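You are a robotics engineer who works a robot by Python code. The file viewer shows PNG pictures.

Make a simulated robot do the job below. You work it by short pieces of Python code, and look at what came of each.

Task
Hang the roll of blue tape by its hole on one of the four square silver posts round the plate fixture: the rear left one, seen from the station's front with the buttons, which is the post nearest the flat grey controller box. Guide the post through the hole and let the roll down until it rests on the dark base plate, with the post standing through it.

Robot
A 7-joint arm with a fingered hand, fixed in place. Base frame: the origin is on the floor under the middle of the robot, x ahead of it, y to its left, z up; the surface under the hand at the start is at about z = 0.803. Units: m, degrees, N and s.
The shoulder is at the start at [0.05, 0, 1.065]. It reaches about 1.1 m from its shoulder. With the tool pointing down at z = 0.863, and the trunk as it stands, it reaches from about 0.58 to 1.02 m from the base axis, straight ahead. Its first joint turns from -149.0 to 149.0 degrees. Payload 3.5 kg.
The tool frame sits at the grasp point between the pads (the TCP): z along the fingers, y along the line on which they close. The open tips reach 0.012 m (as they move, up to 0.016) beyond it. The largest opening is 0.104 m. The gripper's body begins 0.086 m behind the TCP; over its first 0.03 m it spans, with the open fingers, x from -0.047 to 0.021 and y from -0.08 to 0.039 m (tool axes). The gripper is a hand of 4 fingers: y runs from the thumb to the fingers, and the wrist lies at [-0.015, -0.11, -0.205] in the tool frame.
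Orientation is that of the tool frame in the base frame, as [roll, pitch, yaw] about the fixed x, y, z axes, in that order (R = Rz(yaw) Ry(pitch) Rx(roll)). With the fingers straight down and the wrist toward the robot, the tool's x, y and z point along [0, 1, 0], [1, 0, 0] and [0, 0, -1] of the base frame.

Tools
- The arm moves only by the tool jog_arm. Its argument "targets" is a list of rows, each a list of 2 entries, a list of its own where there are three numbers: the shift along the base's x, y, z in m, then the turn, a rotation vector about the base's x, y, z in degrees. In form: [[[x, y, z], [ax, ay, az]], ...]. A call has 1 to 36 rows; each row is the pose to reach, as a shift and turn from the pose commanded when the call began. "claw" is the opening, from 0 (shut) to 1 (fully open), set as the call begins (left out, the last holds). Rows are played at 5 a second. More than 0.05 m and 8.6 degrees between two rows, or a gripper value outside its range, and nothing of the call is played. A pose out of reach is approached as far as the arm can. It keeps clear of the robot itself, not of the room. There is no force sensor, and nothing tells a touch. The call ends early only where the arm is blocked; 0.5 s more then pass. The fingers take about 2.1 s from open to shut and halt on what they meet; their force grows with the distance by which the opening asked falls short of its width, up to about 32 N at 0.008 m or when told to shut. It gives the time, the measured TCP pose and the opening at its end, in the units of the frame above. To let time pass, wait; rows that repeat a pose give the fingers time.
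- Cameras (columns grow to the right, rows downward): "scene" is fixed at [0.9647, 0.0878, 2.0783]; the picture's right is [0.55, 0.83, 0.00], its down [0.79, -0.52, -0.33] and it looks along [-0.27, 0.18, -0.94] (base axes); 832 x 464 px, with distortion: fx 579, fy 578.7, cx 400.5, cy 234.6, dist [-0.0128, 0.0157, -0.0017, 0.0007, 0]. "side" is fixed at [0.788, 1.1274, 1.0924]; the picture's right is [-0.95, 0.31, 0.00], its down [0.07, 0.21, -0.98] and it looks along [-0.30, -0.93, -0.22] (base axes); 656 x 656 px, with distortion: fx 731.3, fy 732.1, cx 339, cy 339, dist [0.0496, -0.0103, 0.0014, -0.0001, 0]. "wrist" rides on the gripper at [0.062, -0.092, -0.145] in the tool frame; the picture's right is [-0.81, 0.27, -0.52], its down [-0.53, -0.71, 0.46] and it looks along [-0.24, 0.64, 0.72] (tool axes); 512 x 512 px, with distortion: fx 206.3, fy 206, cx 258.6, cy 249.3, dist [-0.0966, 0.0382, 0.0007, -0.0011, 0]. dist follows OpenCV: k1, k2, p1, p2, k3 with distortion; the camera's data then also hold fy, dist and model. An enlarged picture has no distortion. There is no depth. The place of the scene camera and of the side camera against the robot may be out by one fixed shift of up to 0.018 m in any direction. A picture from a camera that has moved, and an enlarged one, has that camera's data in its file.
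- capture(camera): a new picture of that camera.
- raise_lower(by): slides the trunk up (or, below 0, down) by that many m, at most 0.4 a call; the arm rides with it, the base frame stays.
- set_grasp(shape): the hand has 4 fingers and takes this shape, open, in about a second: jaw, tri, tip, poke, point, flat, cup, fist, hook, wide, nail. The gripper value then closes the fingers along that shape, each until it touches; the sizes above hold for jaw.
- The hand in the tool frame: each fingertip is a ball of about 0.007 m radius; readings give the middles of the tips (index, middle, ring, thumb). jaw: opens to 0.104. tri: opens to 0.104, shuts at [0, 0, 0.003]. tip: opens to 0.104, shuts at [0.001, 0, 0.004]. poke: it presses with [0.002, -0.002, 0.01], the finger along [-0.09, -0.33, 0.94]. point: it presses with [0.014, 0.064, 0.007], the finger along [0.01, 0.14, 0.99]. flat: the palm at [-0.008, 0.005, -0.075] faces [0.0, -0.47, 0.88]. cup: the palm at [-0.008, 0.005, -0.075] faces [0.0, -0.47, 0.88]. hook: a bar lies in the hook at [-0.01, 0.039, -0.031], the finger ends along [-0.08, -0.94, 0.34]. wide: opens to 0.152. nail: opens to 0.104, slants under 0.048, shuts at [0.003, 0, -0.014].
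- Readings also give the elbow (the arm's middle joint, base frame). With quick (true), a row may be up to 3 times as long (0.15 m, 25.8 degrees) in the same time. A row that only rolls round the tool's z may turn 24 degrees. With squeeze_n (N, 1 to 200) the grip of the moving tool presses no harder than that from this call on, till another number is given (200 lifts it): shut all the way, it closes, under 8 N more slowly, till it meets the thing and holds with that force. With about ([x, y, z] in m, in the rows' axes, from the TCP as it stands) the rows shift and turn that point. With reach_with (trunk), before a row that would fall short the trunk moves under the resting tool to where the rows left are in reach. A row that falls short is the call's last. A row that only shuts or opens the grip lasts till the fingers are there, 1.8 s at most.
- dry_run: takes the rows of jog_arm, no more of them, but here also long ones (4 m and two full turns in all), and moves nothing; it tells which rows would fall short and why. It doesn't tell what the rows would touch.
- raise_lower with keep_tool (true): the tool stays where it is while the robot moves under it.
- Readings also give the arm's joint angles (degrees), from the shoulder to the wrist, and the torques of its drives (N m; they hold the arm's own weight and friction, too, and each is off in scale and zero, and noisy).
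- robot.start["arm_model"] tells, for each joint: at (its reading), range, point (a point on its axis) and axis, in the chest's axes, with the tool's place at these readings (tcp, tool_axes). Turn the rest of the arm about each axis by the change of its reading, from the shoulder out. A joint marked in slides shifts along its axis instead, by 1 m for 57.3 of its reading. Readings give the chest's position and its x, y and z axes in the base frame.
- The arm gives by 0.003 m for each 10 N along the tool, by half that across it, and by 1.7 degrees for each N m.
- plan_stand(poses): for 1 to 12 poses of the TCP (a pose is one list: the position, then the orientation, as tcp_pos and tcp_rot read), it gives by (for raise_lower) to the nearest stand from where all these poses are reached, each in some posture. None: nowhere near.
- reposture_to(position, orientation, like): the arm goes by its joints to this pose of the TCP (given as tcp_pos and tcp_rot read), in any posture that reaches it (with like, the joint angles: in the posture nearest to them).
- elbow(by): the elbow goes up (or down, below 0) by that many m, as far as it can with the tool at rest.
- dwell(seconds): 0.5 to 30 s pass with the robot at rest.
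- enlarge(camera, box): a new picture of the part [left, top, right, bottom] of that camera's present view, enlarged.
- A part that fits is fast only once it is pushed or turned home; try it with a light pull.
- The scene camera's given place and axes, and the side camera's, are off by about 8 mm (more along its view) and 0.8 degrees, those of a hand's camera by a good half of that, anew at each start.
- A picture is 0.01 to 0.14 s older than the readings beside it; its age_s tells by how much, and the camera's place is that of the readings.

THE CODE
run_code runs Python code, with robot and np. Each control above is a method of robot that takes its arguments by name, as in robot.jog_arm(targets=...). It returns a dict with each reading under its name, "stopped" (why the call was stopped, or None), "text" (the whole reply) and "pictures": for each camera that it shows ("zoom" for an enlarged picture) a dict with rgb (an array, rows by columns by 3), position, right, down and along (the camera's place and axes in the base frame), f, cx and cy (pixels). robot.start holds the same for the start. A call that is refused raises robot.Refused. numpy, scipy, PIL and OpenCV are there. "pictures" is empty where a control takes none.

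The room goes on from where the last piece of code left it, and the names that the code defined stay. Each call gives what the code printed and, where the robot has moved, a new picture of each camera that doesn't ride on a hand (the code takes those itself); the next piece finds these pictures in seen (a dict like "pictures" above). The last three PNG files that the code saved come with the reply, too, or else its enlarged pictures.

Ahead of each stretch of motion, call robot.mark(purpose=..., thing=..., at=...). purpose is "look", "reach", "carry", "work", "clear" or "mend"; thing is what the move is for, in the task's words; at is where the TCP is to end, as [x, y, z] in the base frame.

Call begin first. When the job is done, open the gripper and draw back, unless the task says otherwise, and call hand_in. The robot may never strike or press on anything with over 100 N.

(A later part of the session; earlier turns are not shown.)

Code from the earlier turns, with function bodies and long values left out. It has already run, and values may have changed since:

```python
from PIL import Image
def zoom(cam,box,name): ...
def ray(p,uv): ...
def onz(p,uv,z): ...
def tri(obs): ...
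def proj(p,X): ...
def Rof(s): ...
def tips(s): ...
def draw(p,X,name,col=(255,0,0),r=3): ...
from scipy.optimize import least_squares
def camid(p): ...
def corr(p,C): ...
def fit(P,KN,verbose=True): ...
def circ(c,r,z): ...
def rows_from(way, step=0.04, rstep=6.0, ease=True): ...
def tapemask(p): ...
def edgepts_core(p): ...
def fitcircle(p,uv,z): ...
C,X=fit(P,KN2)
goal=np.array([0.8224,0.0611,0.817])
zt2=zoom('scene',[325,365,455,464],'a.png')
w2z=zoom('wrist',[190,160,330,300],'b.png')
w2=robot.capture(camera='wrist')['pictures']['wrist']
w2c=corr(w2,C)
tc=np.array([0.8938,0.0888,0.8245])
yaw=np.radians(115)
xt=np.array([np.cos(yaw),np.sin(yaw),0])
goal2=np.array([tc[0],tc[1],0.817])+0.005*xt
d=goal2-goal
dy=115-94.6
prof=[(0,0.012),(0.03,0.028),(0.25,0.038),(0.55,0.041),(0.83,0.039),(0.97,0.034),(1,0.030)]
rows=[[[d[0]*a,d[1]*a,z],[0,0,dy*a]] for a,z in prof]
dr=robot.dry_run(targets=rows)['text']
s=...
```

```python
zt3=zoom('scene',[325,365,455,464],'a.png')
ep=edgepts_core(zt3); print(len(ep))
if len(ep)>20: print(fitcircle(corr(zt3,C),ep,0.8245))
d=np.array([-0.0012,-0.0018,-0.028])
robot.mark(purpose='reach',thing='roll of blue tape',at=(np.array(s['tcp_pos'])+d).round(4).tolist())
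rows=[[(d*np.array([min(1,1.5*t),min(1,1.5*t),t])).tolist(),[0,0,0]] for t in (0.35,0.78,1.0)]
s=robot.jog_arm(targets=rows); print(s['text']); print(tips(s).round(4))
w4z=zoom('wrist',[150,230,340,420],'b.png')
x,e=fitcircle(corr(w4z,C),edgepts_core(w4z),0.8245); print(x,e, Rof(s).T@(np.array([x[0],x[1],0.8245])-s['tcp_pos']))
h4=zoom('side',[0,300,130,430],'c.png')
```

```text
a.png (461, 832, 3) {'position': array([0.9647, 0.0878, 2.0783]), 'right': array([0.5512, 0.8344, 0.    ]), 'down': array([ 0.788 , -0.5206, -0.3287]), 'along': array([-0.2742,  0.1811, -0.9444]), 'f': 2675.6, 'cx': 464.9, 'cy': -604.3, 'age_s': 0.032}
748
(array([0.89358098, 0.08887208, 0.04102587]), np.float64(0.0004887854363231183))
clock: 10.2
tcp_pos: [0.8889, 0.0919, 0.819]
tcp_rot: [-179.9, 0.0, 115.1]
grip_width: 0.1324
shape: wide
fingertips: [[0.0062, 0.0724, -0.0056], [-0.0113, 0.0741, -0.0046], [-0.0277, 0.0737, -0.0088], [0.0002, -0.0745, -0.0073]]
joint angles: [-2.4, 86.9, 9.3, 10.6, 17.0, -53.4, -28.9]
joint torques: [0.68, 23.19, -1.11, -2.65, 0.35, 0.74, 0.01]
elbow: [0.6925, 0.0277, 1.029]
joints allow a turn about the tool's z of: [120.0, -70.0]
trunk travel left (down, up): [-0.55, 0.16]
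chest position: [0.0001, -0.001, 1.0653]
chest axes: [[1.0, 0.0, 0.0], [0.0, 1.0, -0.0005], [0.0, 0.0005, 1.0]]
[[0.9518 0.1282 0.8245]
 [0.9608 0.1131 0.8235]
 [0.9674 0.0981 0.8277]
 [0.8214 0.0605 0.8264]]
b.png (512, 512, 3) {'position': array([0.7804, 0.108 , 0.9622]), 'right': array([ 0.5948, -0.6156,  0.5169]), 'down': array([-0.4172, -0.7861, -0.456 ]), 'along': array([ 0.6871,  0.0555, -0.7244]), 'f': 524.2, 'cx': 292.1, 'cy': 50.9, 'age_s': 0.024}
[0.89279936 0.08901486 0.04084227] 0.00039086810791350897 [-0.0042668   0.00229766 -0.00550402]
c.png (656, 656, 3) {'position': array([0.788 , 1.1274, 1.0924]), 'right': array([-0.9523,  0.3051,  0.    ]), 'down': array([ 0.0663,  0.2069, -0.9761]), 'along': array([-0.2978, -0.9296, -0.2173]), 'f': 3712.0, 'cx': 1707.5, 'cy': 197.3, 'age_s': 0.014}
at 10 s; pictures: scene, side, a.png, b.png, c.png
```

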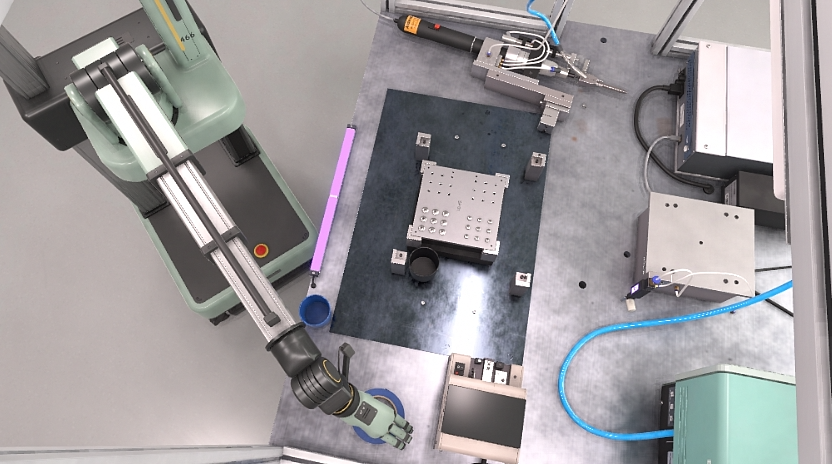

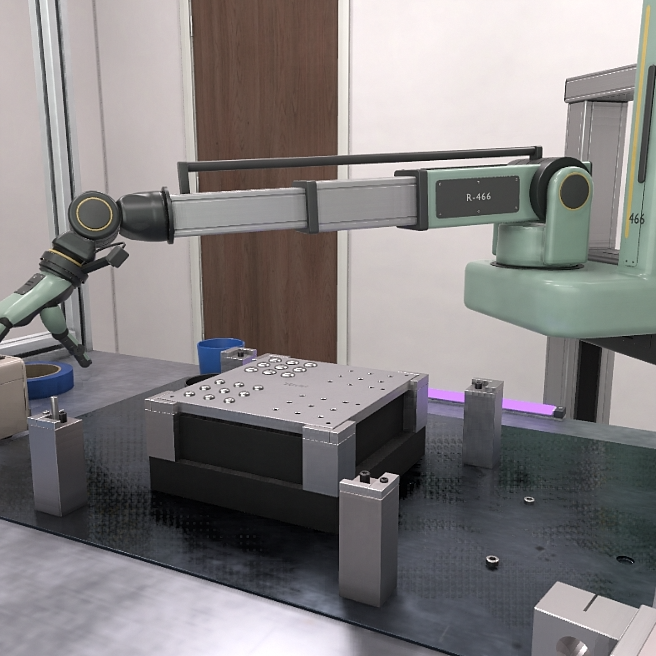

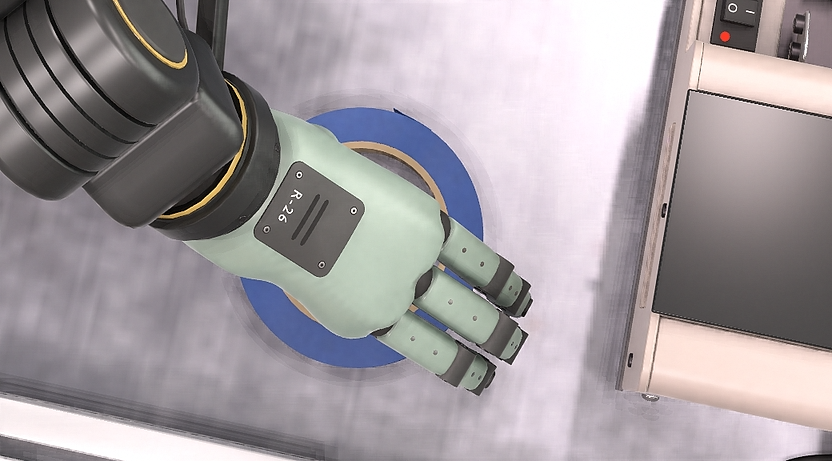

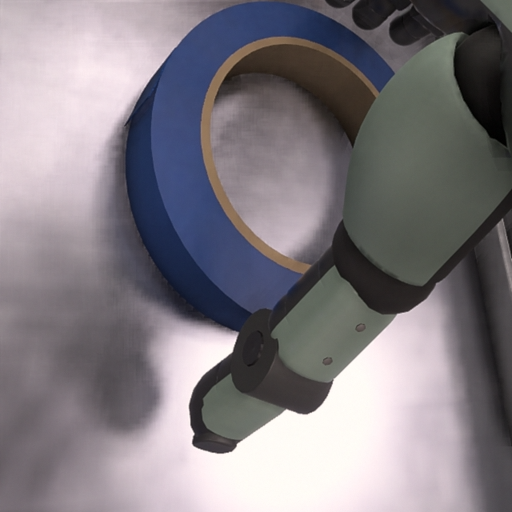

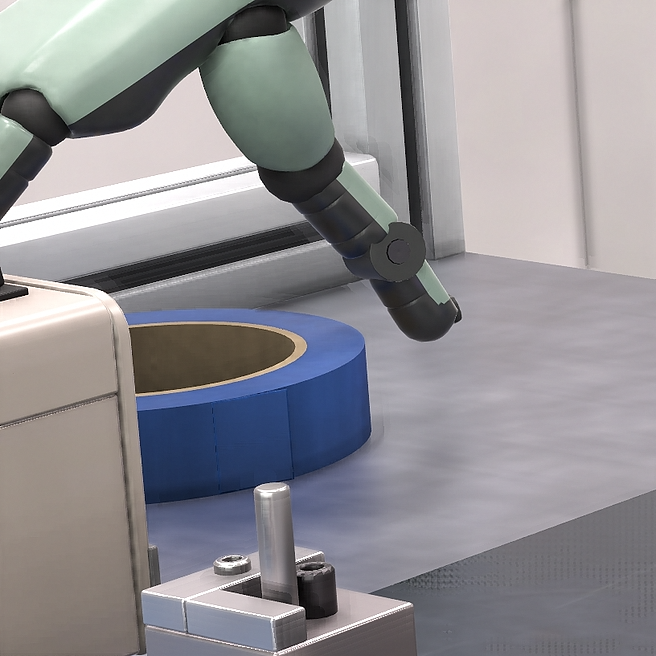

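```python
d=[0.0015,0.0008,-0.0027]
s=robot.jog_arm(targets=[[d,[0,0,0]]]*4,claw=0.0,squeeze_n=16); print(s['text']); print(tips(s).round(4))
w5z=zoom('wrist',[150,230,340,420],'b.png')
x,e=fitcircle(corr(w5z,C),edgepts_core(w5z),0.8245); print(x,e, Rof(s).T@(np.array([x[0],x[1],0.8245])-s['tcp_pos']))
h4=zoom('side',[0,300,130,430],'c.png')
zt3=zoom('scene',[325,365,455,464],'a.png')
```

```text
clock: 11.5
tcp_pos: [0.89, 0.0929, 0.8157]
tcp_rot: [-179.8, 0.1, 115.1]
grip_width: 0.1075
shape: wide
fingertips: [[0.0056, 0.0631, 0.0008], [-0.0107, 0.0578, 0.0028], [-0.0269, 0.0553, 0.0007], [-0.0001, -0.0649, -0.0006]]
joint angles: [-2.4, 86.7, 9.3, 10.7, 17.0, -53.2, -28.9]
joint torques: [-0.2, 22.79, -0.52, -1.66, 0.24, 0.67, 0.1]
elbow: [0.696, 0.0244, 1.0294]
joints allow a turn about the tool's z of: [120.0, -70.0]
trunk travel left (down, up): [-0.55, 0.16]
chest position: [-0.0001, -0.001, 1.0653]
chest axes: [[1.0, 0.0, 0.0002], [0.0, 1.0, -0.0005], [-0.0002, 0.0005, 1.0]]
[[0.9448 0.1247 0.8147]
 [0.9469 0.1077 0.8127]
 [0.9515 0.092  0.8149]
 [0.8313 0.0653 0.8165]]
b.png (512, 512, 3) {'position': array([0.7819, 0.1093, 0.9602]), 'right': array([ 0.5953, -0.6164,  0.5154]), 'down': array([-0.4195, -0.7855, -0.455 ]), 'along': array([ 0.6853,  0.0546, -0.7262]), 'f': 524.2, 'cx': 292.1, 'cy': 50.9, 'age_s': 0.014}
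[0.89103967 0.08775967 0.04087475] 0.0003361375206897952 [-0.0051113  -0.00126971 -0.00878671]
c.png (656, 656, 3) {'position': array([0.788 , 1.1274, 1.0924]), 'right': array([-0.9523,  0.3051,  0.    ]), 'down': array([ 0.0663,  0.2069, -0.9761]), 'along': array([-0.2978, -0.9296, -0.2173]), 'f': 3712.0, 'cx': 1707.5, 'cy': 197.3, 'age_s': 0.038}
a.png (461, 832, 3) {'position': array([0.9647, 0.0878, 2.0783]), 'right': array([0.5512, 0.8344, 0.    ]), 'down': array([ 0.788 , -0.5206, -0.3287]), 'along': array([-0.2742,  0.1811, -0.9444]), 'f': 2675.6, 'cx': 464.9, 'cy': -604.3, 'age_s': 0.043}
at 12 s; pictures: scene, side, b.png, c.png, a.png
```

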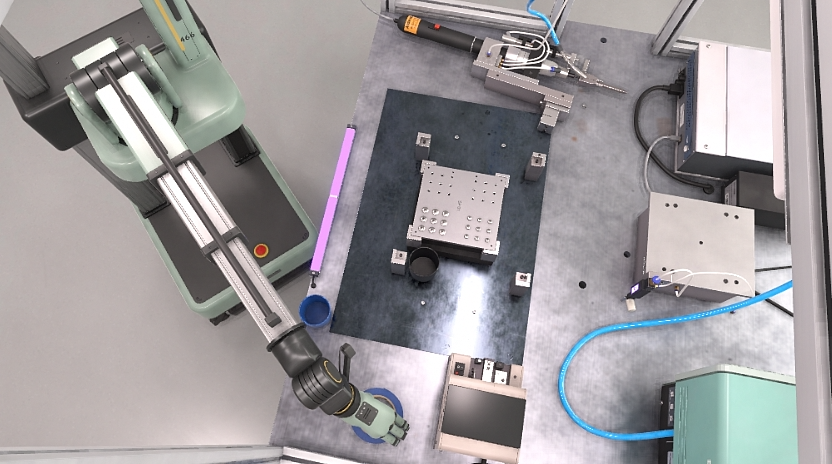

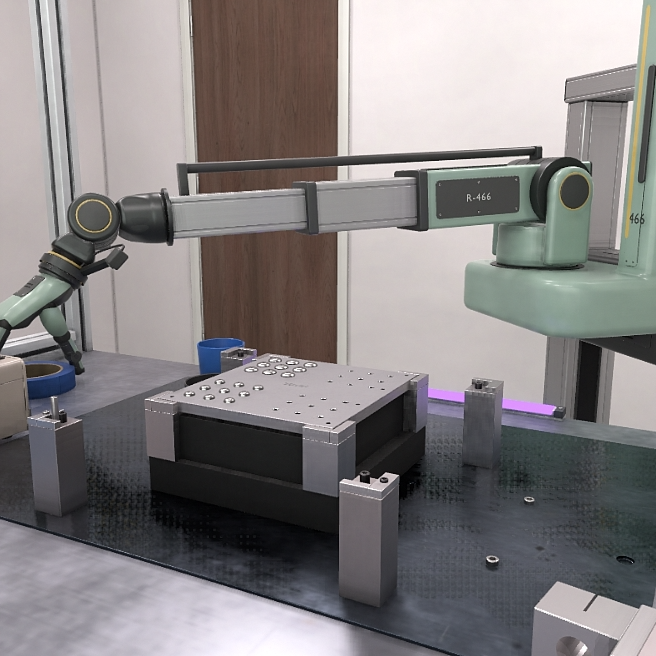

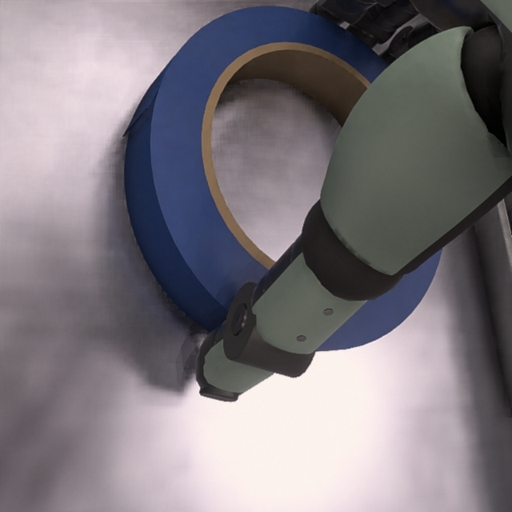

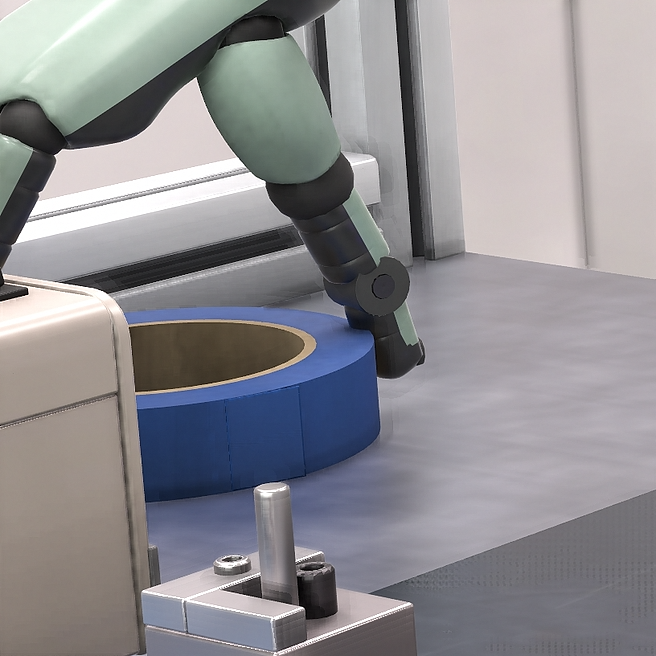

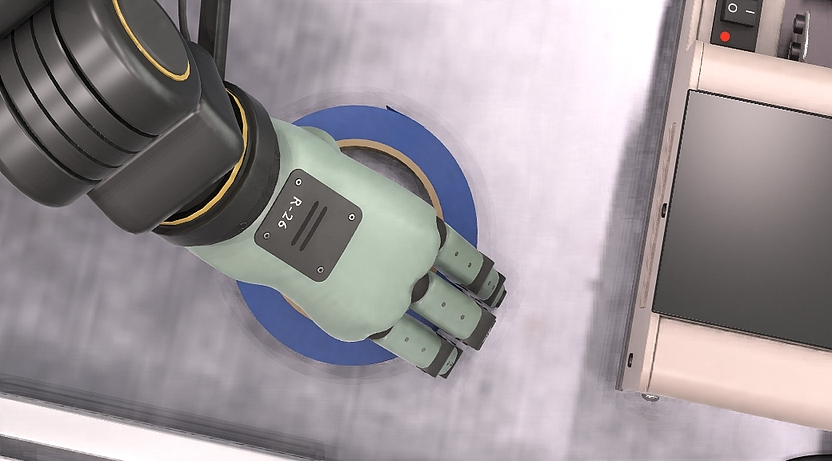

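```python
post=np.array([0.6274,0.7095])
robot.mark(purpose='carry',thing='roll of blue tape',at=[0.624,0.713,0.819])
rows=[[[0,0,0.008],[0,0,0]],[[-0.001,0.001,0.024],[0,0,0]],[[-0.004,0.003,0.045],[0,0,0]]]
s=robot.jog_arm(targets=rows); print(s['text'])
def fit3(p,s,r=0.04105):
    # ring pose in the tool frame from the core's edge
    pc=corr(p,C);R=Rof(s);t=np.array(s['tcp_pos']);uv=edgepts_core(p)
    O=R.T@(pc['position']-t);D=np.array([R.T@ray(pc,a)[1] for a in uv])
    def f(x):
        n=np.array([x[3],x[4],1]);n/=np.linalg.norm(n)
        k=((x[:3]-O)@n)/(D@n);Q=O+D*k[:,None]
        return np.linalg.norm(Q-x[:3],axis=1)-r
    S=least_squares(f,[-0.005,0,-0.008,0,0],loss='soft_l1',f_scale=0.0005,x_scale=[1e-3]*3+[0.02]*2)
    return S.x[:3].round(4),np.degrees(S.x[3:]).round(1),round(float(np.std(S.fun)),5)
w6z=zoom('wrist',[150,230,340,420],'b.png'); print(fit3(w6z,s))
h4=zoom('side',[0,280,130,410],'c.png')
```

```text
clock: 12.8
tcp_pos: [0.887, 0.0946, 0.8599]
tcp_rot: [-179.8, 0.1, 115.1]
grip_width: 0.1086
shape: wide
fingertips: [[0.0071, 0.0601, 0.0007], [-0.011, 0.059, 0.0032], [-0.0282, 0.0548, 0.0007], [0.001, -0.0602, 0.0005]]
joint angles: [-2.6, 90.1, 9.2, 10.5, 16.1, -56.4, -27.5]
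joint torques: [-0.22, 24.71, 0.55, -0.82, 0.36, 0.68, 0.11]
elbow: [0.6906, 0.0282, 1.064]
joints allow a turn about the tool's z of: [120.0, -70.0]
trunk travel left (down, up): [-0.55, 0.16]
chest position: [0.0002, -0.001, 1.0652]
chest axes: [[1.0, 0.0, -0.0001], [0.0, 1.0, -0.0005], [0.0001, 0.0005, 1.0]]
b.png (512, 512, 3) {'position': array([0.7779, 0.1121, 1.0058]), 'right': array([ 0.5955, -0.6157,  0.5161]), 'down': array([-0.4196, -0.7862, -0.4538]), 'along': array([ 0.6851,  0.0537, -0.7265]), 'f': 524.2, 'cx': 292.1, 'cy': 50.9, 'age_s': 0.037}
(array([-0.003 , -0.0015, -0.0124]), array([-0.8, -0.6]), 0.00033)
c.png (656, 656, 3) {'position': array([0.788 , 1.1274, 1.0924]), 'right': array([-0.9523,  0.3051,  0.    ]), 'down': array([ 0.0663,  0.2069, -0.9761]), 'along': array([-0.2978, -0.9296, -0.2173]), 'f': 3709.7, 'cx': 1706.8, 'cy': 298.2, 'age_s': 0.027}
at 13 s; pictures: scene, side, b.png, c.png
```

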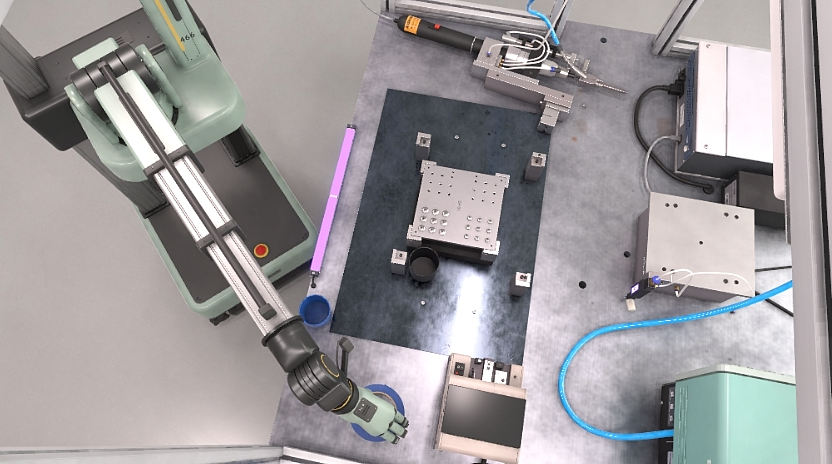

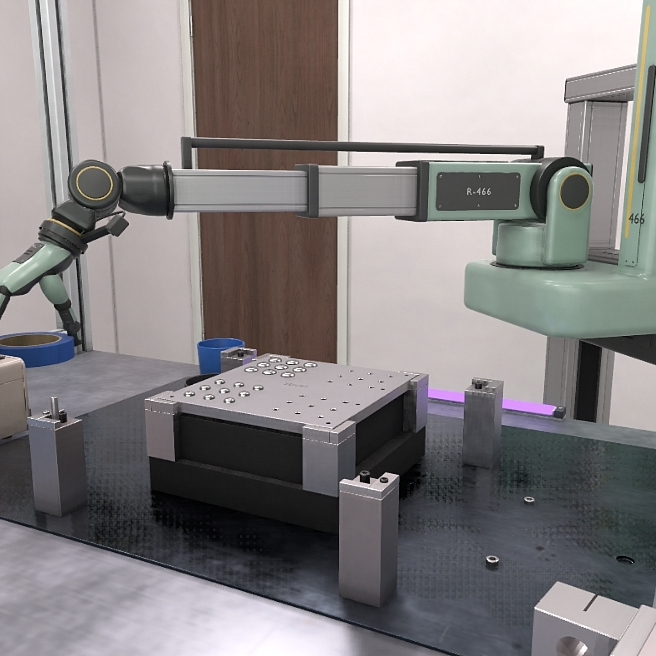

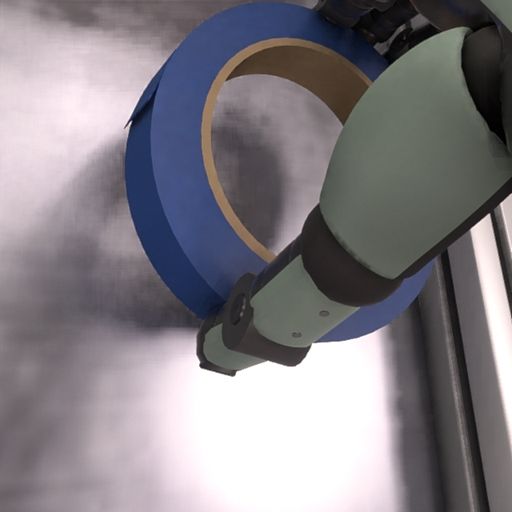

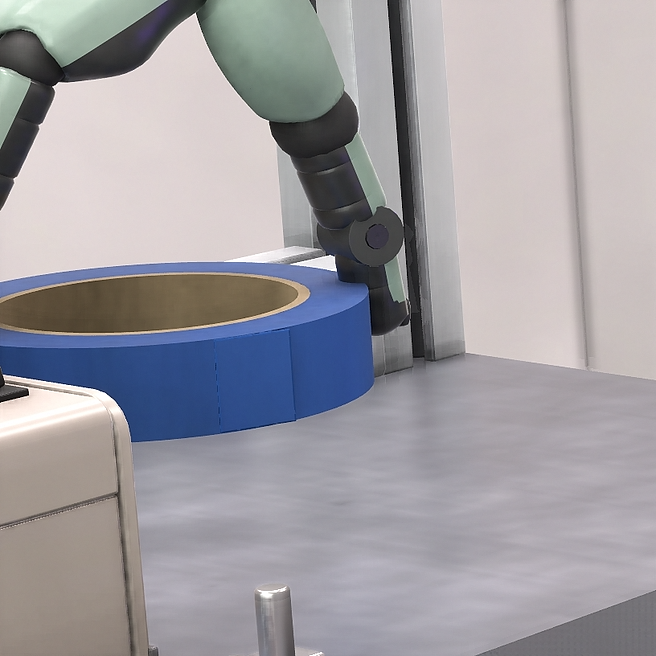

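```python
p=np.array([0.8865,0.095,0.8605])
way=[(np.array([0.855,0.145,0.935])-p,2),(np.array([0.795,0.27,0.972])-p,7),(np.array([0.70,0.52,0.972])-p,15),(np.array([0.638,0.68,0.952])-p,19.3),(np.array([0.6246,0.7137,0.925])-p,20)]
rows=rows_from(way,step=0.038)
dr=robot.dry_run(targets=rows)['text'];print(len(rows),dr)
if 'every row is in reach' in dr:
    s=robot.jog_arm(targets=rows); print(s['text'])
    w7z=zoom('wrist',[130,210,350,430],'b.png'); print(fit3(w7z,s))
    h5=zoom('side',[230,250,510,630],'c.png')
```

```text
22 every row is in reach
fingertips at the last pose, as now bent (base frame): [[0.663, 0.762, 0.924], [0.674, 0.749, 0.922], [0.683, 0.734, 0.924], [0.582, 0.673, 0.924]]
clock: 18.3
tcp_pos: [0.6264, 0.713, 0.9255]
tcp_rot: [-179.8, -0.1, 135.3]
grip_width: 0.0994
shape: wide
fingertips: [[0.006, 0.0603, 0.0011], [-0.0104, 0.0588, 0.0034], [-0.0268, 0.0552, 0.0017], [0.001, -0.0602, 0.0005]]
joint angles: [-50.7, 94.7, 11.1, 12.2, -3.6, -57.9, 6.3]
joint torques: [0.07, 27.05, 3.88, 1.17, 0.0, 0.8, 0.06]
elbow: [0.4961, 0.5466, 1.1229]
joints allow a turn about the tool's z of: [60.0, -60.0]
trunk travel left (down, up): [-0.55, 0.16]
chest position: [-0.0007, 0.002, 1.0653]
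chest axes: [[1.0, 0.0, 0.0003], [0.0, 1.0, -0.0014], [-0.0003, 0.0014, 1.0]]
b.png (512, 512, 3) {'position': array([0.5183, 0.6921, 1.0679]), 'right': array([ 0.7704, -0.3733,  0.5169]), 'down': array([-0.123 , -0.8825, -0.4539]), 'along': array([ 0.6256,  0.2861, -0.7258]), 'f': 452.1, 'cx': 298.4, 'cy': 90.0, 'age_s': 0.014}
(array([-0.0036,  0.0005, -0.006 ]), array([-0.2,  0.3]), 0.00045)
c.png (656, 656, 3) {'position': array([0.788 , 1.1274, 1.0924]), 'right': array([-0.9523,  0.3051,  0.    ]), 'down': array([ 0.0663,  0.2069, -0.9761]), 'along': array([-0.2978, -0.9296, -0.2173]), 'f': 1273.0, 'cx': 274.3, 'cy': 154.6, 'age_s': 0.038}
at 18 s; pictures: scene, side, b.png, c.png
```

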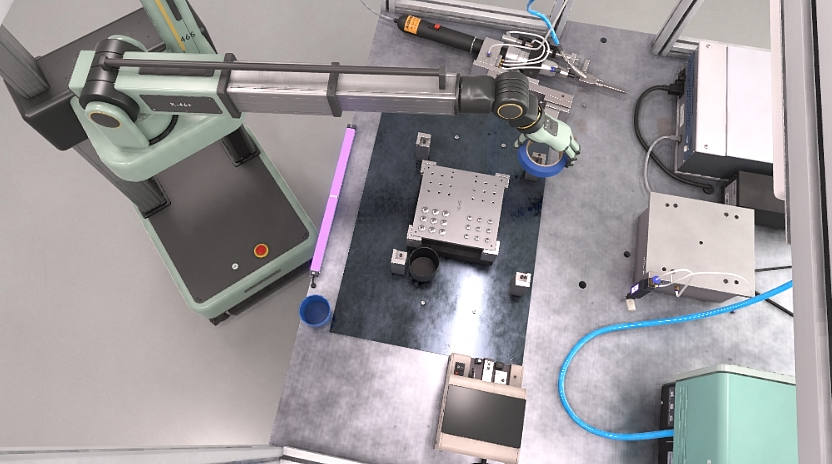

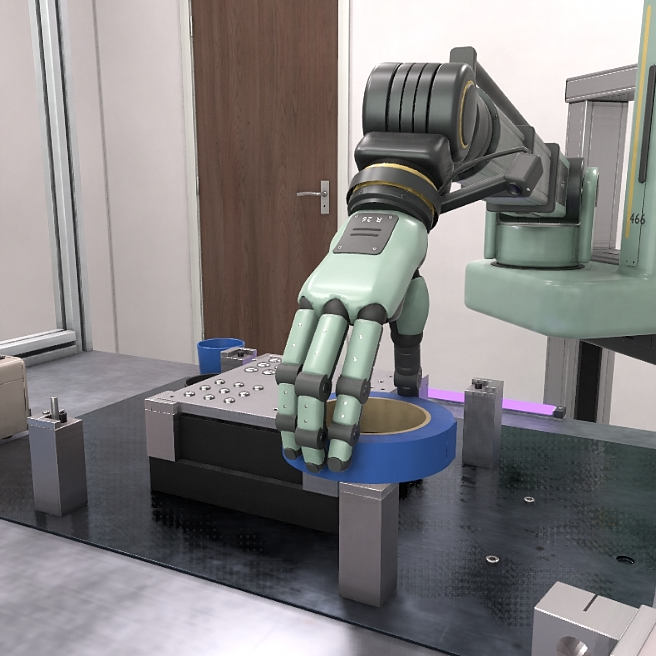

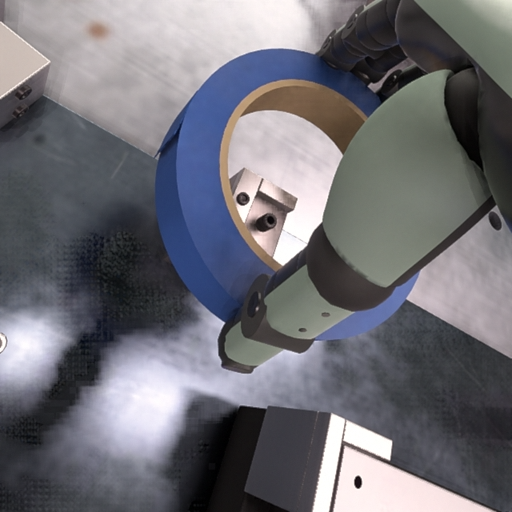

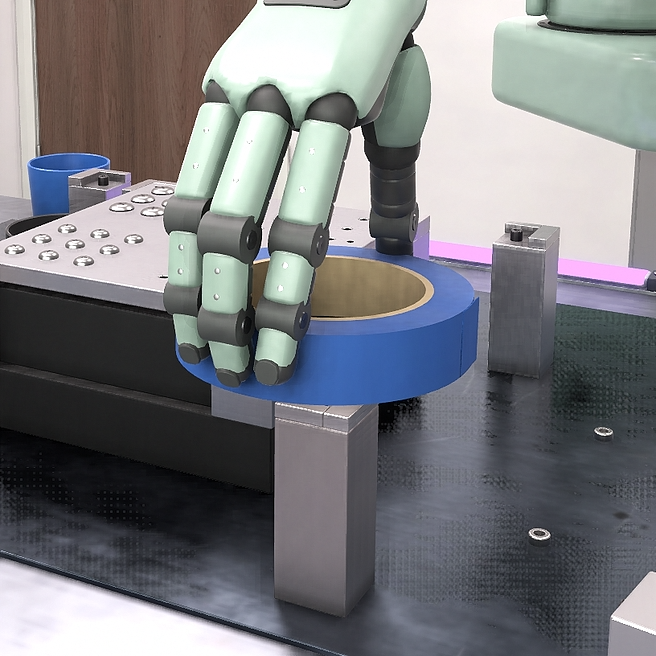

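```python
zA=zoom('scene',[495,115,600,195],'a.png')
zB=zoom('side',[270,350,470,550],'c.png')
def fitworld(ps,x0,r=0.04105):
    data=[]
    for p in ps:
        pc=corr(p,C);uv=edgepts_core(p); uv=uv[::max(1,len(uv)//400)]; data.append((pc,uv))
    t=np.linspace(0,2*np.pi,1500)
    from scipy.spatial import cKDTree
    def f(x):
        ring=np.c_[r*np.cos(t),r*np.sin(t),r*(x[3]*np.cos(t)+x[4]*np.sin(t))]+x[:3]
        return np.concatenate([cKDTree(proj(pc,ring)).query(uv)[0] for pc,uv in data])
    S=least_squares(f,list(x0)+[0,0],loss='soft_l1',f_scale=1.5,x_scale=[1e-3]*3+[0.02]*2,diff_step=None)
    return S.x,np.median(S.fun)
x,e=fitworld([zA,zB],[0.628,0.709,0.933]); print(x[:3].round(4),np.degrees(x[3:]).round(1),e,'in tool',Rof(s).T@(x[:3]-s['tcp_pos']))
draw(corr(zB,C),np.r_[circ(x,0.0556,x[2]),circ(x,0.0556,x[2]-0.024),circ(x,0.041,x[2])],'c.png',r=1)
wc=corr(w7z,C)
print('post screws by wrist',onz(wc,(270,220),0.888),onz(wc,(242,198),0.888),X['tall'],X['low'])
```

```text
a.png (461, 832, 3) {'position': array([0.9647, 0.0878, 2.0783]), 'right': array([0.5512, 0.8344, 0.    ]), 'down': array([ 0.788 , -0.5206, -0.3287]), 'along': array([-0.2742,  0.1811, -0.9444]), 'f': 3333.4, 'cx': -430.6, 'cy': 688.2, 'age_s': 0.043}
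c.png (656, 656, 3) {'position': array([0.788 , 1.1274, 1.0924]), 'right': array([-0.9523,  0.3051,  0.    ]), 'down': array([ 0.0663,  0.2069, -0.9761]), 'along': array([-0.2978, -0.9296, -0.2173]), 'f': 2401.7, 'cx': 226.3, 'cy': -34.3, 'age_s': 0.038}
[0.6298 0.7109 0.9318] [1.  0.6] 0.8624907957479484 in tool [-0.00393227  0.00089709 -0.00631803]
post screws by wrist [0.62803287 0.70410634 0.888     ] [0.61855965 0.71713837 0.888     ] [0.62901045 0.70361792 0.88786878] [0.61998007 0.71646551 0.88800218]
at 18 s; pictures: a.png, c.png
```

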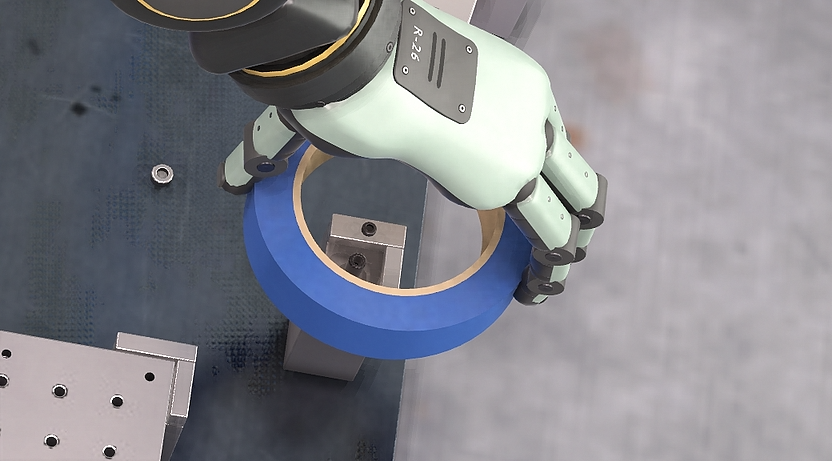

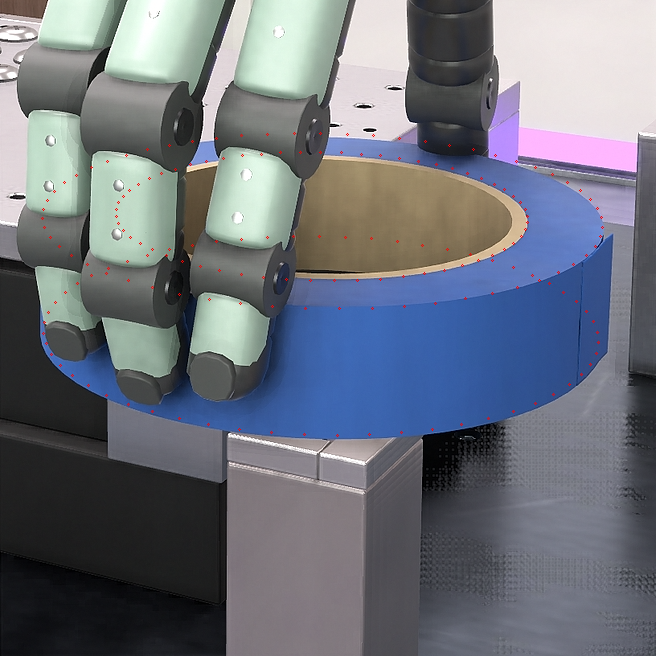

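```python
robot.mark(purpose='carry',thing='roll of blue tape',at=[0.6242,0.7113,0.821])
zs_=[0.007,0.021,0.039,0.058,0.075,0.088,0.097,0.102,0.1045]
rows=[[[-0.0022*min(1,z/0.02),-0.0017*min(1,z/0.02),-z],[0,0,0]] for z in zs_]
s=robot.jog_arm(targets=rows); print(s['text'])
zA=zoom('scene',[490,125,595,205],'a.png')
zB=zoom('side',[265,440,475,650],'c.png')
x,e=fitworld([zA,zB],[0.6275,0.7095,0.828]); print(x[:3].round(4),np.degrees(x[3:]).round(1),e,'in tool',Rof(s).T@(x[:3]-s['tcp_pos']))
w8z=zoom('wrist',[130,180,380,430],'b.png')
```

```text
clock: 20.4
tcp_pos: [0.6231, 0.7129, 0.8208]
tcp_rot: [-179.8, -0.1, 135.3]
grip_width: 0.0994
shape: wide
fingertips: [[0.006, 0.0603, 0.0011], [-0.0104, 0.0588, 0.0034], [-0.0268, 0.0552, 0.0017], [0.001, -0.0602, 0.0005]]
joint angles: [-50.8, 87.4, 11.0, 12.1, -4.1, -50.6, 7.1]
joint torques: [0.62, 23.29, -1.38, -2.71, -0.02, 0.47, -0.01]
elbow: [0.4949, 0.5443, 1.0311]
joints allow a turn about the tool's z of: [60.0, -60.0]
trunk travel left (down, up): [-0.55, 0.16]
chest position: [-0.0008, 0.0019, 1.0653]
chest axes: [[1.0, 0.0, 0.0004], [0.0, 1.0, -0.0013], [-0.0004, 0.0013, 1.0]]
a.png (461, 832, 3) {'position': array([0.9647, 0.0878, 2.0783]), 'right': array([0.5512, 0.8344, 0.    ]), 'down': array([ 0.788 , -0.5206, -0.3287]), 'along': array([-0.2742,  0.1811, -0.9444]), 'f': 3333.4, 'cx': -401.8, 'cy': 630.6, 'age_s': 0.037}
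c.png (656, 656, 3) {'position': array([0.788 , 1.1274, 1.0924]), 'right': array([-0.9523,  0.3051,  0.    ]), 'down': array([ 0.0663,  0.2069, -0.9761]), 'along': array([-0.2978, -0.9296, -0.2173]), 'f': 2290.5, 'cx': 231.1, 'cy': -311.1, 'age_s': 0.031}
[0.6268 0.71   0.8289] [0.8 0.5] 0.9577418213460337 in tool [-0.00470195  0.00050906 -0.00807285]
b.png (512, 512, 3) {'position': array([0.5146, 0.6901, 0.9656]), 'right': array([ 0.772 , -0.375 ,  0.5132]), 'down': array([-0.1249, -0.8812, -0.456 ]), 'along': array([ 0.6232,  0.2878, -0.7271]), 'f': 397.3, 'cx': 262.2, 'cy': 140.2, 'age_s': 0.041}
at 20 s; pictures: scene, side, a.png, c.png, b.png
```

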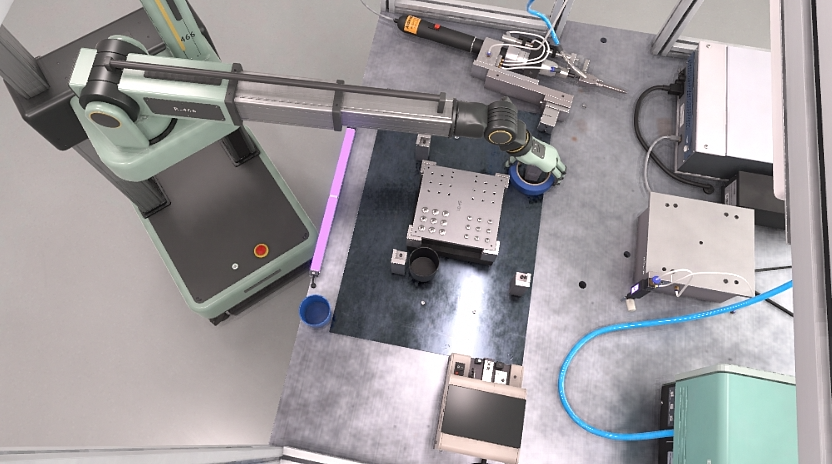

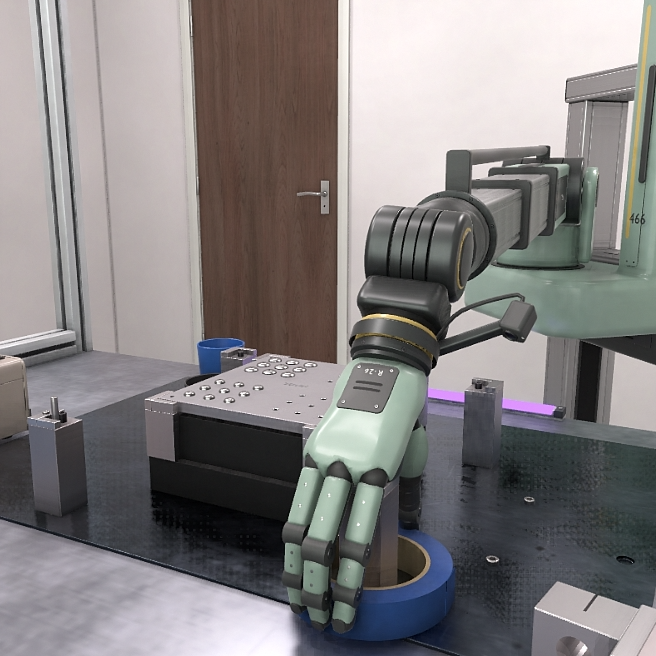

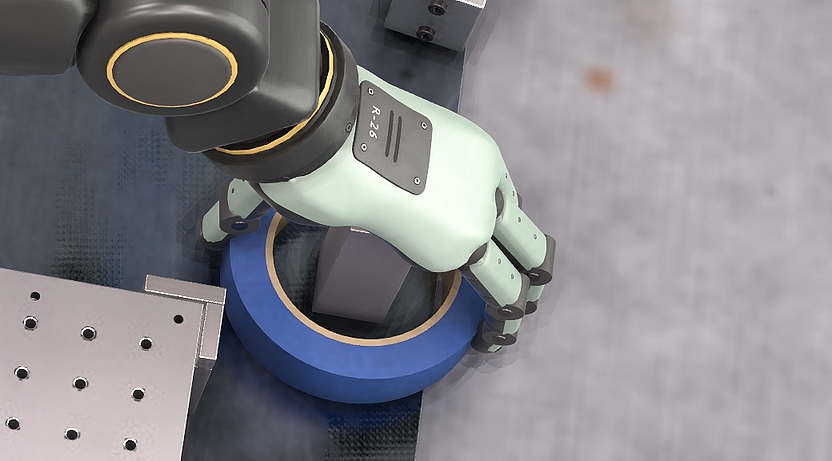

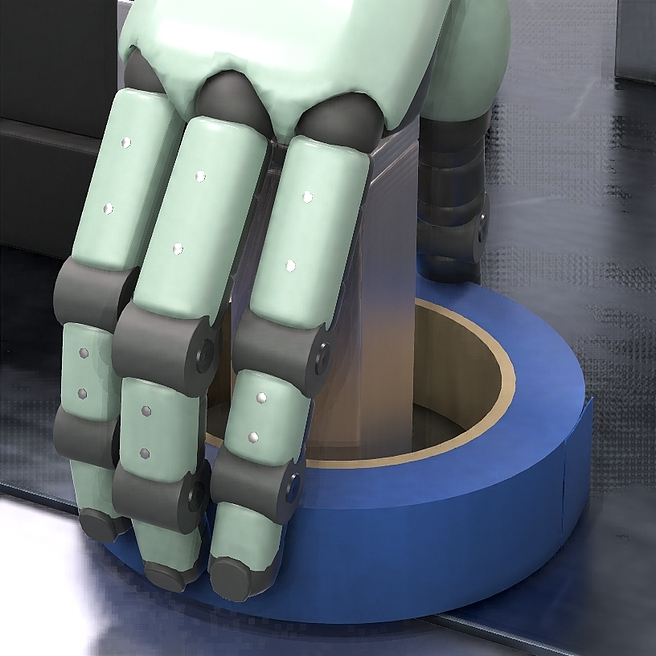

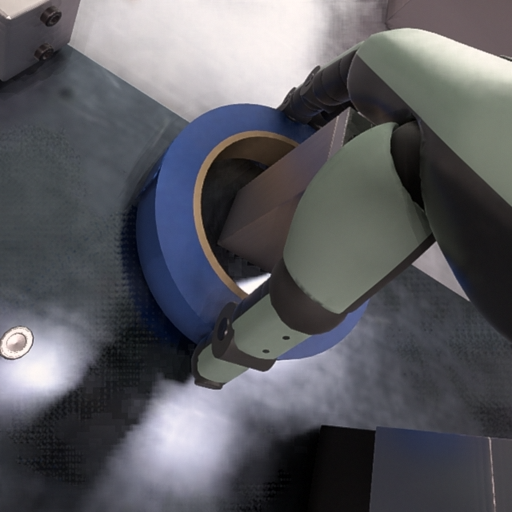

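```python
s=robot.jog_arm(targets=[[[0,0,-0.0015],[0,0,0]]]); print(s['tcp_pos'],s['tcp_rot'],s['joint torques'],s['stopped'])
robot.mark(purpose='clear',thing='roll of blue tape',at=[0.58,0.66,0.98])
s=robot.jog_arm(targets=[[[0,0,0],[0,0,0]]],claw=0.88); print(s['text']); print(tips(s).round(4))
zA=zoom('scene',[490,125,595,205],'a.png')
zB=zoom('side',[265,440,475,650],'c.png')
x,e=fitworld([zA,zB],[0.6275,0.7095,0.828]); print(x[:3].round(4),np.degrees(x[3:]).round(1),e)
```

```text
[0.623, 0.7128, 0.8205] [-179.7, -0.1, 135.3] [-0.59, 21.92, -2.0, -3.25, -0.14, 0.32, 0.05] None
clock: 22.4
tcp_pos: [0.6212, 0.7121, 0.8179]
tcp_rot: [-179.8, -0.1, 135.3]
grip_width: 0.1342
shape: wide
fingertips: [[0.0057, 0.0737, -0.0071], [-0.0107, 0.0744, -0.0067], [-0.0283, 0.0746, -0.0083], [0.0003, -0.0734, -0.0072]]
joint angles: [-50.8, 87.2, 11.0, 12.0, -4.1, -50.4, 7.1]
joint torques: [0.05, 25.65, -1.25, -2.45, -0.01, 0.76, 0.05]
elbow: [0.4908, 0.5433, 1.0269]
joints allow a turn about the tool's z of: [60.0, -60.0]
trunk travel left (down, up): [-0.55, 0.16]
chest position: [-0.0007, 0.002, 1.0653]
chest axes: [[1.0, 0.0, 0.0004], [0.0, 1.0, -0.0014], [-0.0004, 0.0014, 1.0]]
[[0.669  0.7685 0.8248]
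 [0.6812 0.7575 0.8243]
 [0.6938 0.7452 0.8259]
 [0.5694 0.6601 0.8254]]
a.png (461, 832, 3) {'position': array([0.9647, 0.0878, 2.0783]), 'right': array([0.5512, 0.8344, 0.    ]), 'down': array([ 0.788 , -0.5206, -0.3287]), 'along': array([-0.2742,  0.1811, -0.9444]), 'f': 3333.4, 'cx': -401.8, 'cy': 630.6, 'age_s': 0.03}
c.png (656, 656, 3) {'position': array([0.788 , 1.1274, 1.0924]), 'right': array([-0.9523,  0.3051,  0.    ]), 'down': array([ 0.0663,  0.2069, -0.9761]), 'along': array([-0.2978, -0.9296, -0.2173]), 'f': 2290.5, 'cx': 231.1, 'cy': -311.1, 'age_s': 0.024}
[0.626  0.7096 0.8282] [0.1 0.1] 0.9218671378379177
at 22 s; pictures: scene, side, a.png, c.png
```

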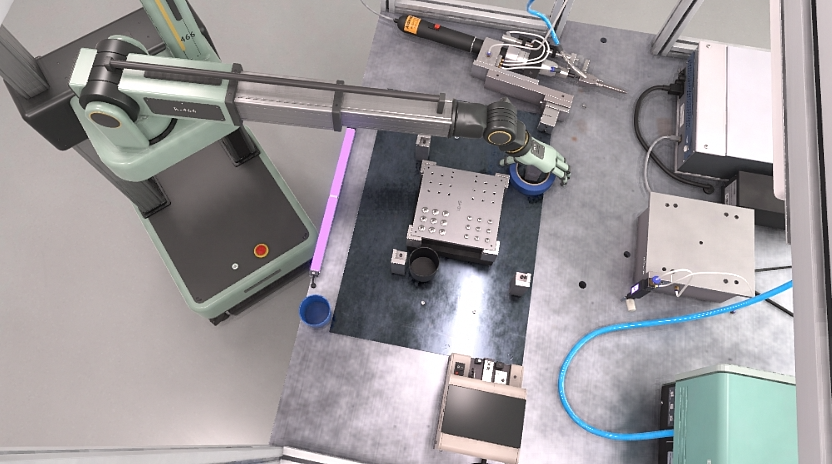

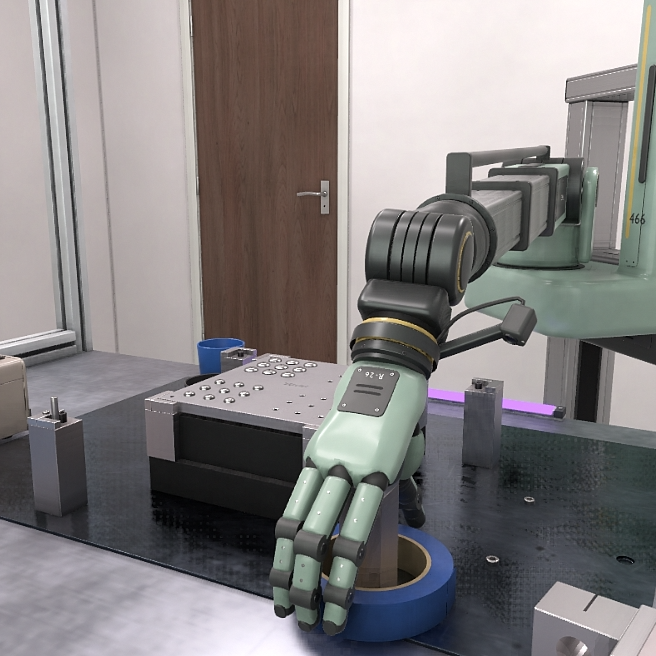

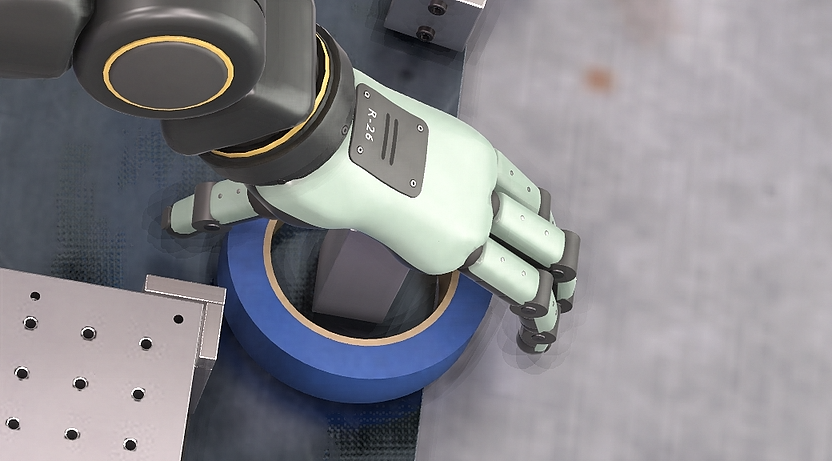

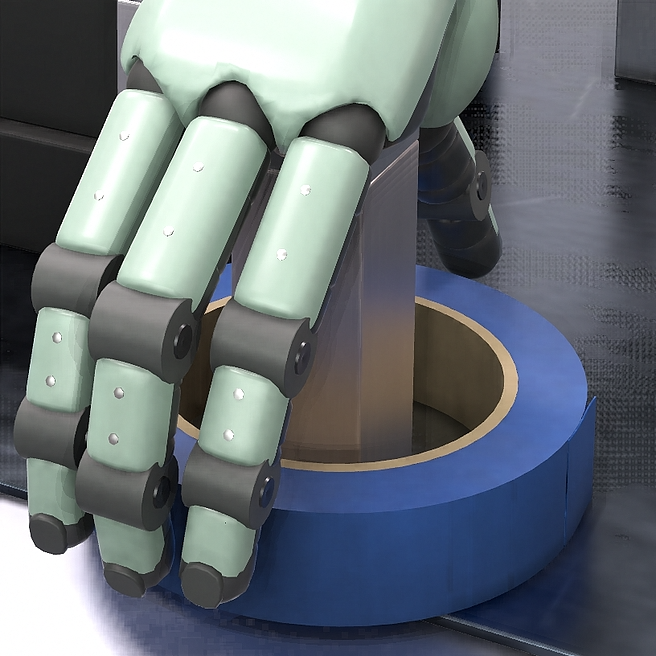

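```python
robot.mark(purpose='clear',thing='roll of blue tape',at=[0.557,0.642,1.008])
prof=[(0,0.012),(0,0.038),(0,0.072),(0.06,0.108),(0.28,0.142),(0.6,0.168),(0.88,0.184),(1,0.19)]
rows=[[[-0.065*a,-0.07*a,z],[0,0,0]] for a,z in prof]
s=robot.jog_arm(targets=rows); print(s['text'])
zA=zoom('scene',[490,125,595,205],'a.png')
zB=zoom('side',[265,440,475,650],'c.png')
x,e=fitworld([zA,zB],[0.6275,0.7095,0.828]); print(x[:3].round(4),np.degrees(x[3:]).round(1),e)
```

```text
clock: 24.5
tcp_pos: [0.5605, 0.6438, 1.0088]
tcp_rot: [-179.9, -0.1, 135.3]
grip_width: 0.1341
shape: wide
fingertips: [[0.0053, 0.0741, -0.007], [-0.0107, 0.0744, -0.0067], [-0.0283, 0.0746, -0.0083], [0.0003, -0.0734, -0.0072]]
joint angles: [-51.2, 101.9, 8.8, 9.8, -3.8, -65.1, 6.4]
joint torques: [-0.16, 22.84, 8.73, 4.69, -0.01, 0.71, 0.07]
elbow: [0.4352, 0.4787, 1.1947]
joints allow a turn about the tool's z of: [100.0, -70.0]
trunk travel left (down, up): [-0.55, 0.16]
chest position: [-0.0008, 0.0018, 1.0653]
chest axes: [[1.0, 0.0, 0.0005], [0.0, 1.0, -0.0012], [-0.0005, 0.0012, 1.0]]
a.png (461, 832, 3) {'position': array([0.9647, 0.0878, 2.0783]), 'right': array([0.5512, 0.8344, 0.    ]), 'down': array([ 0.788 , -0.5206, -0.3287]), 'along': array([-0.2742,  0.1811, -0.9444]), 'f': 3333.4, 'cx': -401.8, 'cy': 630.6, 'age_s': 0.023}
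c.png (656, 656, 3) {'position': array([0.788 , 1.1274, 1.0924]), 'right': array([-0.9523,  0.3051,  0.    ]), 'down': array([ 0.0663,  0.2069, -0.9761]), 'along': array([-0.2978, -0.9296, -0.2173]), 'f': 2290.5, 'cx': 231.1, 'cy': -311.1, 'age_s': 0.018}
[0.6259 0.7094 0.828 ] [0.1 0.3] 0.8657532927931506
at 24 s; pictures: scene, side, a.png, c.png
```

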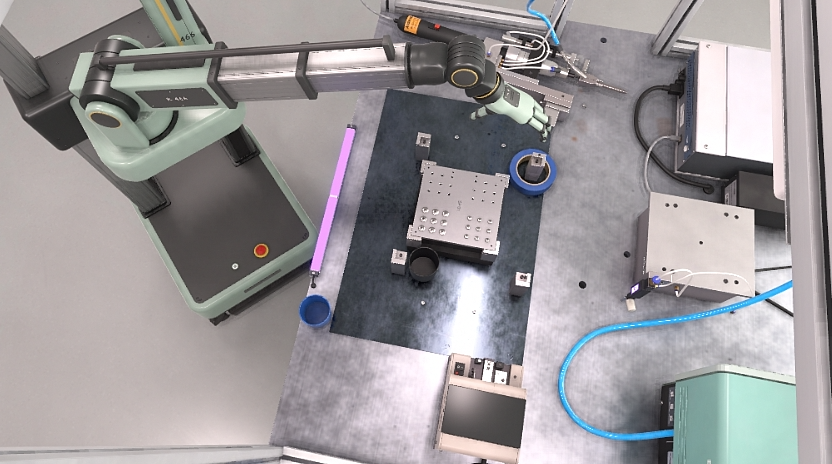

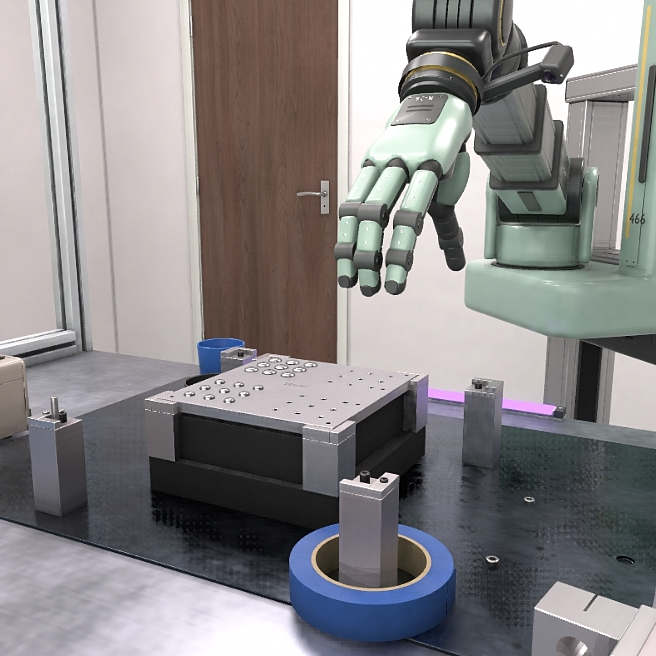

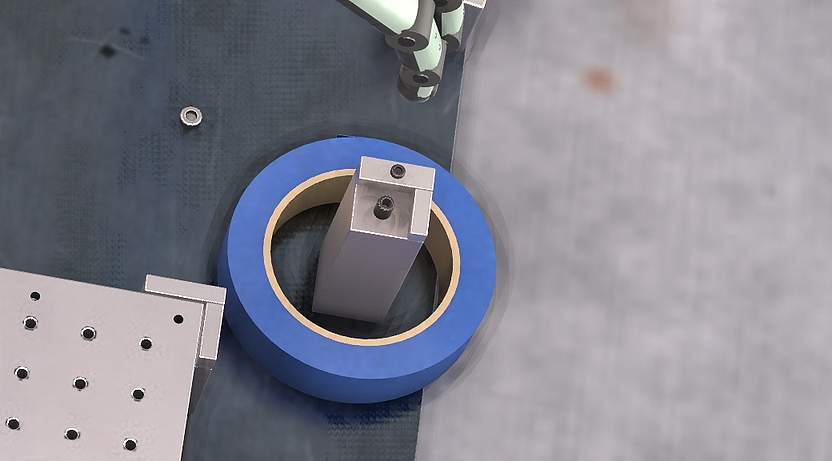

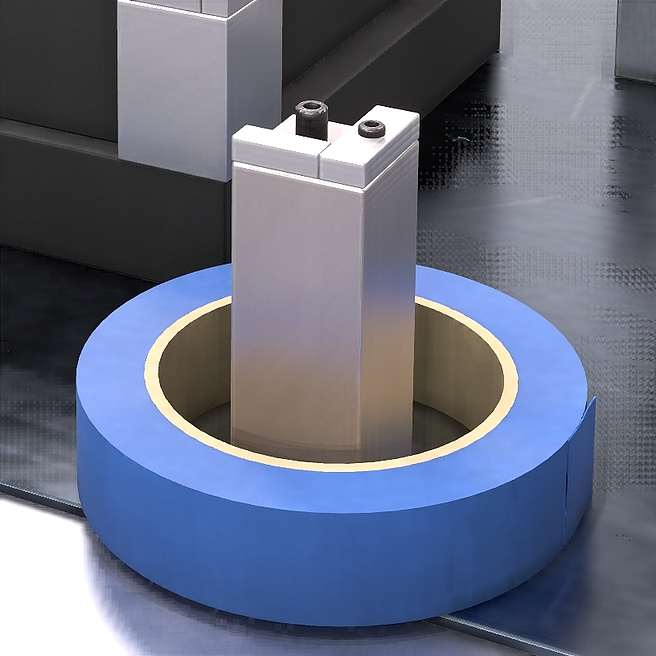

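Request:
hand_in()

```text
Handed in.
```

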